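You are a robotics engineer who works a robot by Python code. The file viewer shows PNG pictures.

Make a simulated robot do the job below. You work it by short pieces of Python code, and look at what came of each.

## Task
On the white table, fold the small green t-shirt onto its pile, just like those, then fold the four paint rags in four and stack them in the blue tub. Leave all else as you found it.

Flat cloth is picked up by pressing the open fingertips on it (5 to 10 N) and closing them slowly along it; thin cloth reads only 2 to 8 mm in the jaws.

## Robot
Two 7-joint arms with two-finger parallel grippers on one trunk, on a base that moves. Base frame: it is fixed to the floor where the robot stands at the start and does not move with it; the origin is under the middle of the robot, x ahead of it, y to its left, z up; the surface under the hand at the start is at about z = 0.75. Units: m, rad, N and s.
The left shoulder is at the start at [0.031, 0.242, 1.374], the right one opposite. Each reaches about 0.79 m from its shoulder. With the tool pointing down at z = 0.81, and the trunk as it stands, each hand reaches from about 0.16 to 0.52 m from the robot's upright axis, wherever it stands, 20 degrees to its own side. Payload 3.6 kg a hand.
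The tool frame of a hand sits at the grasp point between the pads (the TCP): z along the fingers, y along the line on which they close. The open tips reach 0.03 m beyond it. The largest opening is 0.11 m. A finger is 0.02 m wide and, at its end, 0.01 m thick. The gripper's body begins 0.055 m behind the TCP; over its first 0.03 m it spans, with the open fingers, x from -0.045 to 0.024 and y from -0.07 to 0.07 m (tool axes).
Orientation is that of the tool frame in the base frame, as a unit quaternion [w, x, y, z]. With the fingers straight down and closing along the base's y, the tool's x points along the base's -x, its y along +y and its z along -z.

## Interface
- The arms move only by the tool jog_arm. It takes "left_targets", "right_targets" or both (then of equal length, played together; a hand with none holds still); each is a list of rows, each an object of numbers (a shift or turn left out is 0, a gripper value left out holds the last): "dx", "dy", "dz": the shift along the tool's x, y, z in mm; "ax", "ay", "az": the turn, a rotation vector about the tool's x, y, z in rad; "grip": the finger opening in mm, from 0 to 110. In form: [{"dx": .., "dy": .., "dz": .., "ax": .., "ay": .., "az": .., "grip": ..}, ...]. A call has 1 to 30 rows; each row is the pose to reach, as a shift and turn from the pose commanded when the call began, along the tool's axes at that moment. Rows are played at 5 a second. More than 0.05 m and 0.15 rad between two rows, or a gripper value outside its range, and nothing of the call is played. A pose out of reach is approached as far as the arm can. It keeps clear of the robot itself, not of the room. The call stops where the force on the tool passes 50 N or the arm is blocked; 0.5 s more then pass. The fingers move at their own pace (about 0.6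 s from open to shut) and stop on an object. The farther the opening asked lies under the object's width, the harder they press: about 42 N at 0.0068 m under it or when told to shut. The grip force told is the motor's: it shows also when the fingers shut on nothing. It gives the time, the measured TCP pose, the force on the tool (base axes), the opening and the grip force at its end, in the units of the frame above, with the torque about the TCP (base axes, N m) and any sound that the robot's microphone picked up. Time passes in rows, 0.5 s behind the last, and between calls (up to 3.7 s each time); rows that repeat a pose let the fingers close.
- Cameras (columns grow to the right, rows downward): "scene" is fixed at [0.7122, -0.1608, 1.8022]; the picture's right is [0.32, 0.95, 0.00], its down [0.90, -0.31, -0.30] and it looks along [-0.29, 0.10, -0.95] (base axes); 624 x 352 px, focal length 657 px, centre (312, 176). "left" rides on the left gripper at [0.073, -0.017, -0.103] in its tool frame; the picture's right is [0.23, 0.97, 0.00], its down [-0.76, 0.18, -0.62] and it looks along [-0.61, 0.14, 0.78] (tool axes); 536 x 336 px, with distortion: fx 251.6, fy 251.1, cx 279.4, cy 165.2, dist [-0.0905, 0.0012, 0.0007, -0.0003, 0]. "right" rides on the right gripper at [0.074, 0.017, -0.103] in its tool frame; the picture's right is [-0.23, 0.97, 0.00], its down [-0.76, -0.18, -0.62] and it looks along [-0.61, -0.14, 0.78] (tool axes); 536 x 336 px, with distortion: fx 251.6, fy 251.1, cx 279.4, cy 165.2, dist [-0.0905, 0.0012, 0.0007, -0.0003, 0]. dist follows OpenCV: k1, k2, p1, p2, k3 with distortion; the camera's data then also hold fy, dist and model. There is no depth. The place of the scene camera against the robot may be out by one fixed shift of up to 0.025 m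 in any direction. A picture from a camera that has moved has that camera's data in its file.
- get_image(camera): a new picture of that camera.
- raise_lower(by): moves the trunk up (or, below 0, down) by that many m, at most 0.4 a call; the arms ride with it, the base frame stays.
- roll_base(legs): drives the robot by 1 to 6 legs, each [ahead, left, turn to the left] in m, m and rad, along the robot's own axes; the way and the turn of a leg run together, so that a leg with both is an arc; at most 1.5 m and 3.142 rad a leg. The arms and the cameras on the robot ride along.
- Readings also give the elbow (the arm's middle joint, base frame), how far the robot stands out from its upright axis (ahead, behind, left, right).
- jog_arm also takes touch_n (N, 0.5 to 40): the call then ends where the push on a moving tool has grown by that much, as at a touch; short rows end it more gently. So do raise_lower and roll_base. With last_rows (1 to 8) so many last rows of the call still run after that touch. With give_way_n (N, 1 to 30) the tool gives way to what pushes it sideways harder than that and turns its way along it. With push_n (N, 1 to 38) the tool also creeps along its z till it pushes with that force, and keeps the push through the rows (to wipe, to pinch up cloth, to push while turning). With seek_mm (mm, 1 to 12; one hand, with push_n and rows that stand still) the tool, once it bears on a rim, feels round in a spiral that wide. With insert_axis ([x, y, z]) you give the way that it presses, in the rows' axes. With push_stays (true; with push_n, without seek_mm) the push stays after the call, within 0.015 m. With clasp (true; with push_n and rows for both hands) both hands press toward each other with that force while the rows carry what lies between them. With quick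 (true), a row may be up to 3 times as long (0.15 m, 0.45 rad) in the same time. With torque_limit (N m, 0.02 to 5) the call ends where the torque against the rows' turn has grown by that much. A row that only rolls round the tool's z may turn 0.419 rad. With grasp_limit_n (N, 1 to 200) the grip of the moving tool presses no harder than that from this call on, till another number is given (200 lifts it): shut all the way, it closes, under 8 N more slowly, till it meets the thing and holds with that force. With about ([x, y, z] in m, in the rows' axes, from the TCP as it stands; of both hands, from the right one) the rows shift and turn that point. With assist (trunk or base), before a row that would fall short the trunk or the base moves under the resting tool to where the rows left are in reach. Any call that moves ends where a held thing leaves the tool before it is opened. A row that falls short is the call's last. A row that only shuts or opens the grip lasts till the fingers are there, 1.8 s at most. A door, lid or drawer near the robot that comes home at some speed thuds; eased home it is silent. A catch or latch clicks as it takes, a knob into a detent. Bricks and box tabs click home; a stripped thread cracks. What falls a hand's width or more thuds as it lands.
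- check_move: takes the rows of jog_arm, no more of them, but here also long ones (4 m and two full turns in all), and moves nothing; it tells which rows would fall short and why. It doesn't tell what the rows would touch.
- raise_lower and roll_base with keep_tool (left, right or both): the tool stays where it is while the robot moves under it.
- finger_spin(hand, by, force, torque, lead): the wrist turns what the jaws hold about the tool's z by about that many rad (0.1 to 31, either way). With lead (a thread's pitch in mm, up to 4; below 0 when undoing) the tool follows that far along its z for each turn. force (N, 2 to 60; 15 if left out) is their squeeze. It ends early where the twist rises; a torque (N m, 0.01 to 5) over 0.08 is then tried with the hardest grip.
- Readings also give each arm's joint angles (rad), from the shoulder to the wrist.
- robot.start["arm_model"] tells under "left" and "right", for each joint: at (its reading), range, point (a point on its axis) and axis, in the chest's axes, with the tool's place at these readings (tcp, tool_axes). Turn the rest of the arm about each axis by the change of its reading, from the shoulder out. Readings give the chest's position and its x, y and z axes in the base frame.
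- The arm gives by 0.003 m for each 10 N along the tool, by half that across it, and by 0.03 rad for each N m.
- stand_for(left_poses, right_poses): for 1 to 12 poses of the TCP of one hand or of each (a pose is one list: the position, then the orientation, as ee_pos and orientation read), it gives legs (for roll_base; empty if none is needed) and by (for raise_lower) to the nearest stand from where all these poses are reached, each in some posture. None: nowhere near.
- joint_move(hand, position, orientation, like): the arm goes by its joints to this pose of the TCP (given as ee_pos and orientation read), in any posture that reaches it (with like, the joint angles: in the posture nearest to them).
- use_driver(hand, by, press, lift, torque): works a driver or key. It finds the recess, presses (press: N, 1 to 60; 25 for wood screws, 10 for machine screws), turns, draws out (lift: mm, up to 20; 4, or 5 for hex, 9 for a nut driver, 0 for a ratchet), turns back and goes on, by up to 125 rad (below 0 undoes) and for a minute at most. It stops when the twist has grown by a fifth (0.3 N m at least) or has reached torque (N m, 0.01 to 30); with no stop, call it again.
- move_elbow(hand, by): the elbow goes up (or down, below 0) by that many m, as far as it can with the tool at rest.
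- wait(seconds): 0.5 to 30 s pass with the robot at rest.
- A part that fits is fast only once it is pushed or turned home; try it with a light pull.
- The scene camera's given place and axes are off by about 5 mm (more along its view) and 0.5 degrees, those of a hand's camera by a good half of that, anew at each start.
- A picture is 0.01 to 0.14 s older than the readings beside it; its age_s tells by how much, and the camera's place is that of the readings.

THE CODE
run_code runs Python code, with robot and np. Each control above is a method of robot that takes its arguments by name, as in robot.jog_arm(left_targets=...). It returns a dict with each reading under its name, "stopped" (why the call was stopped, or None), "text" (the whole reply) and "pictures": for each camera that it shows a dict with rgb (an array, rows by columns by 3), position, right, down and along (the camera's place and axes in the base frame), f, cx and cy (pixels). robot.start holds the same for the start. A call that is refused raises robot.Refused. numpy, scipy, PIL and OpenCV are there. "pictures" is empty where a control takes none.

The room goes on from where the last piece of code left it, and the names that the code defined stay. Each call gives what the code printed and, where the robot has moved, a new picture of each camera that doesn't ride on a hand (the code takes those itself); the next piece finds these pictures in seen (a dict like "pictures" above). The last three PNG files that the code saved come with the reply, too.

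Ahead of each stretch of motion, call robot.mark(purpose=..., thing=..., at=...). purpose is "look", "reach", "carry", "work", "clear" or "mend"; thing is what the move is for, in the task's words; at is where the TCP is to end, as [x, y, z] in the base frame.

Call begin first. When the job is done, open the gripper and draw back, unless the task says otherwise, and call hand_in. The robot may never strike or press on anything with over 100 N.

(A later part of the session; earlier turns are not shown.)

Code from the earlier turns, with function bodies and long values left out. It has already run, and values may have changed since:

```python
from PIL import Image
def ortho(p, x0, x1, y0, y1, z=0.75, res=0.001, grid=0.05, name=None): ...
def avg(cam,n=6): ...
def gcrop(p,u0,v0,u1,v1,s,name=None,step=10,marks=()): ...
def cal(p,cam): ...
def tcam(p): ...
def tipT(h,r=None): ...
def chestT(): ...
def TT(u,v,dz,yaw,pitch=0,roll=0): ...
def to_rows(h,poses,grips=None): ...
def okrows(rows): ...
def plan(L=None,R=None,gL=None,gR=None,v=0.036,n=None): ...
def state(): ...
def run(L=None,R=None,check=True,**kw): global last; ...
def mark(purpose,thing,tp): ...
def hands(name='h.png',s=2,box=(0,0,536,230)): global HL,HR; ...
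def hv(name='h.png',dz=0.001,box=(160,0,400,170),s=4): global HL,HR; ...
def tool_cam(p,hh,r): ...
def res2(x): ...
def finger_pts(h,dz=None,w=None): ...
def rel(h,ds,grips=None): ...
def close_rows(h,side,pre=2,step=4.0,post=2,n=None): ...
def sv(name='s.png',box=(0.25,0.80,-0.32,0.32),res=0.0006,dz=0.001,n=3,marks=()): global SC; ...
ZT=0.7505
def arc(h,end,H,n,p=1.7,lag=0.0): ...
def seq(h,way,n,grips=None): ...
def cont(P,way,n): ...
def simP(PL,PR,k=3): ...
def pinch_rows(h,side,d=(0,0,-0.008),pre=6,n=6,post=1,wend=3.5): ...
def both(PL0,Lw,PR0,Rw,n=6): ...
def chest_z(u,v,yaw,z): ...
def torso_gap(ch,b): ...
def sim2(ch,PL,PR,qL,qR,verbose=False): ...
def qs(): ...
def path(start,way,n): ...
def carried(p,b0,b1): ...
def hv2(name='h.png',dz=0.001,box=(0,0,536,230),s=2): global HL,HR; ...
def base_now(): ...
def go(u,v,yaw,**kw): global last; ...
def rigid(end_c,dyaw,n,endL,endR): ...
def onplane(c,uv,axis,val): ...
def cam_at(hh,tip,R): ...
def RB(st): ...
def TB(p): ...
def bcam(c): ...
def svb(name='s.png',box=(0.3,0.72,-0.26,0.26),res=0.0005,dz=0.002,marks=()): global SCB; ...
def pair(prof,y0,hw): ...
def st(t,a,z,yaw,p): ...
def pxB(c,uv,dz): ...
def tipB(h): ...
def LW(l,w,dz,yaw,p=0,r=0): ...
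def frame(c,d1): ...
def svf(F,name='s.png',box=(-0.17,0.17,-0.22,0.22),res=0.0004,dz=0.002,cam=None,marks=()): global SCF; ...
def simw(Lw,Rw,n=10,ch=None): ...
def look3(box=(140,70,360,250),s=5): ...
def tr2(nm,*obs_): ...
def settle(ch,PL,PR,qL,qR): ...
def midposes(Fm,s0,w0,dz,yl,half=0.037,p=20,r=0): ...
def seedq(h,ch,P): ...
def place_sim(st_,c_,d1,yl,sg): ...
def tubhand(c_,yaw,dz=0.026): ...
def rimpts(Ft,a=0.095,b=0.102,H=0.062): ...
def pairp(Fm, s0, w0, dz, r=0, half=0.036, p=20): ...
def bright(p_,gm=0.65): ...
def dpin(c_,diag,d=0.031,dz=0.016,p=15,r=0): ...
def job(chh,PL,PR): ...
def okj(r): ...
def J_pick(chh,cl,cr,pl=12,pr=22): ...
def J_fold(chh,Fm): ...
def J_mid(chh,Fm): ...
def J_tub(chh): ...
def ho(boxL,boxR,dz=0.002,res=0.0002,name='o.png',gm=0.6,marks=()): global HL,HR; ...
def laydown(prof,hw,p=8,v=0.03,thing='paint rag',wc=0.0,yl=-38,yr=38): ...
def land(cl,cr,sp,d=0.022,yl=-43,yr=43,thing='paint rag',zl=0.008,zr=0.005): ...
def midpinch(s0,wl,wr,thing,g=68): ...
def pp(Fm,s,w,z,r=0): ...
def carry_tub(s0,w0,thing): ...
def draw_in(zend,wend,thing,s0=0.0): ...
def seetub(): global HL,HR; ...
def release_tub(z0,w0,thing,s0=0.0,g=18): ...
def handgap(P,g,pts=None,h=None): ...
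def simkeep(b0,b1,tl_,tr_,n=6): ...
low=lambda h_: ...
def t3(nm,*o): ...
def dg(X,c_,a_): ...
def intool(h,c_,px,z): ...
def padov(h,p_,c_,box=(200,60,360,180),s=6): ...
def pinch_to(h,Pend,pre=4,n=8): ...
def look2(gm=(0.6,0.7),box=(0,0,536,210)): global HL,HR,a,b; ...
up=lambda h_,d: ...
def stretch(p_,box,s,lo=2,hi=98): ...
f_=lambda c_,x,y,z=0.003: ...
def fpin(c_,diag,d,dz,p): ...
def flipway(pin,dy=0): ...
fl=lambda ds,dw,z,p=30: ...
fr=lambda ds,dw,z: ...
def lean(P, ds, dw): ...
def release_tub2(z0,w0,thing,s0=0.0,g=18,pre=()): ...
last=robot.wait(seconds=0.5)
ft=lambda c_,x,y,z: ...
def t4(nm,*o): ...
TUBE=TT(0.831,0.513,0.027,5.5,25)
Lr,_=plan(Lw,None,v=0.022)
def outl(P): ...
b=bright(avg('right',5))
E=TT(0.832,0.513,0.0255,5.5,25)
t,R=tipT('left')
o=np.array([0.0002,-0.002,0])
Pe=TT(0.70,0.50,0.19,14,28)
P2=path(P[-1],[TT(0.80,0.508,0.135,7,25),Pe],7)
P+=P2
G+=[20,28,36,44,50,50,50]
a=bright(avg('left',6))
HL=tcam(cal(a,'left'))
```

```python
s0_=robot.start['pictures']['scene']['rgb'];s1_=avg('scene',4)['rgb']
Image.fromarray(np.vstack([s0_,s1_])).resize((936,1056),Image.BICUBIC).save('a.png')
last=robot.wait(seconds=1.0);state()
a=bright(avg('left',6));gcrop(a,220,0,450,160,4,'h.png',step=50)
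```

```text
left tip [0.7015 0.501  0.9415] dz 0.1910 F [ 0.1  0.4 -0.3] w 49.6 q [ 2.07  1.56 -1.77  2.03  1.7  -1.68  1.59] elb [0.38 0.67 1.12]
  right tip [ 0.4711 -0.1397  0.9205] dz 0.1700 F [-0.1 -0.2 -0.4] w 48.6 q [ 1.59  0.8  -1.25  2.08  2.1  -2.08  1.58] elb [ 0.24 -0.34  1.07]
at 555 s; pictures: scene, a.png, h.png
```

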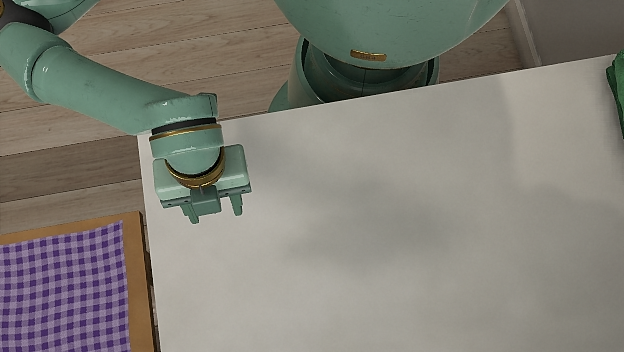

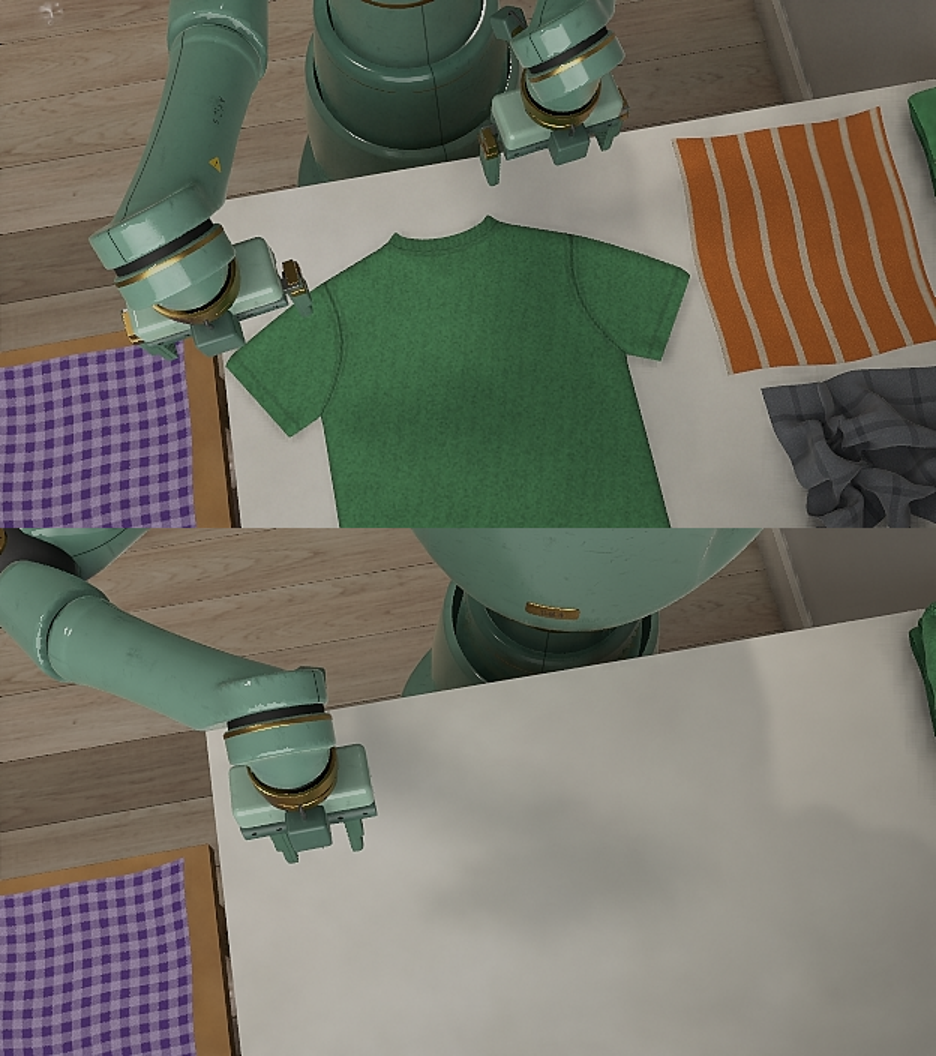

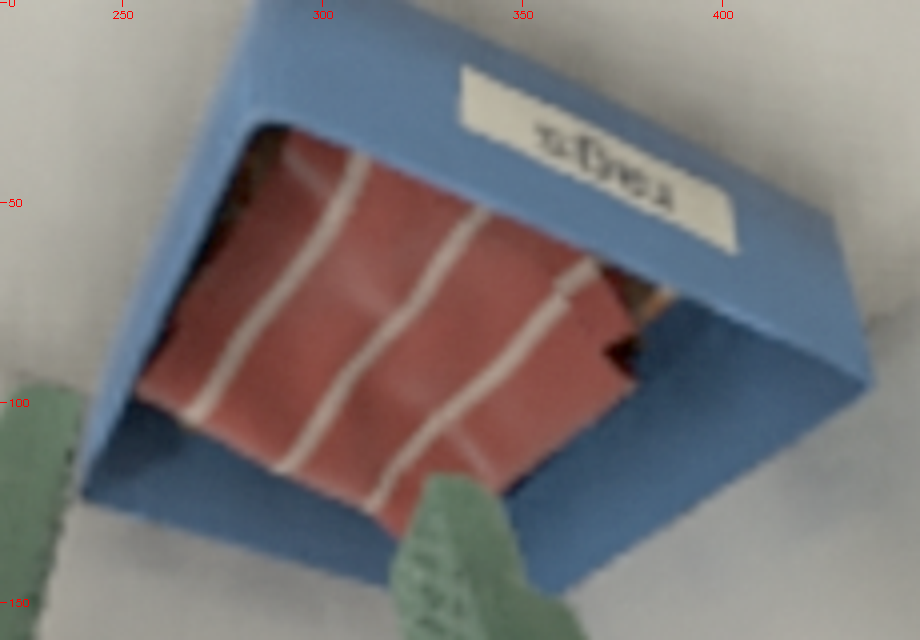

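Request:
hand_in()

```text
Handed in.
```

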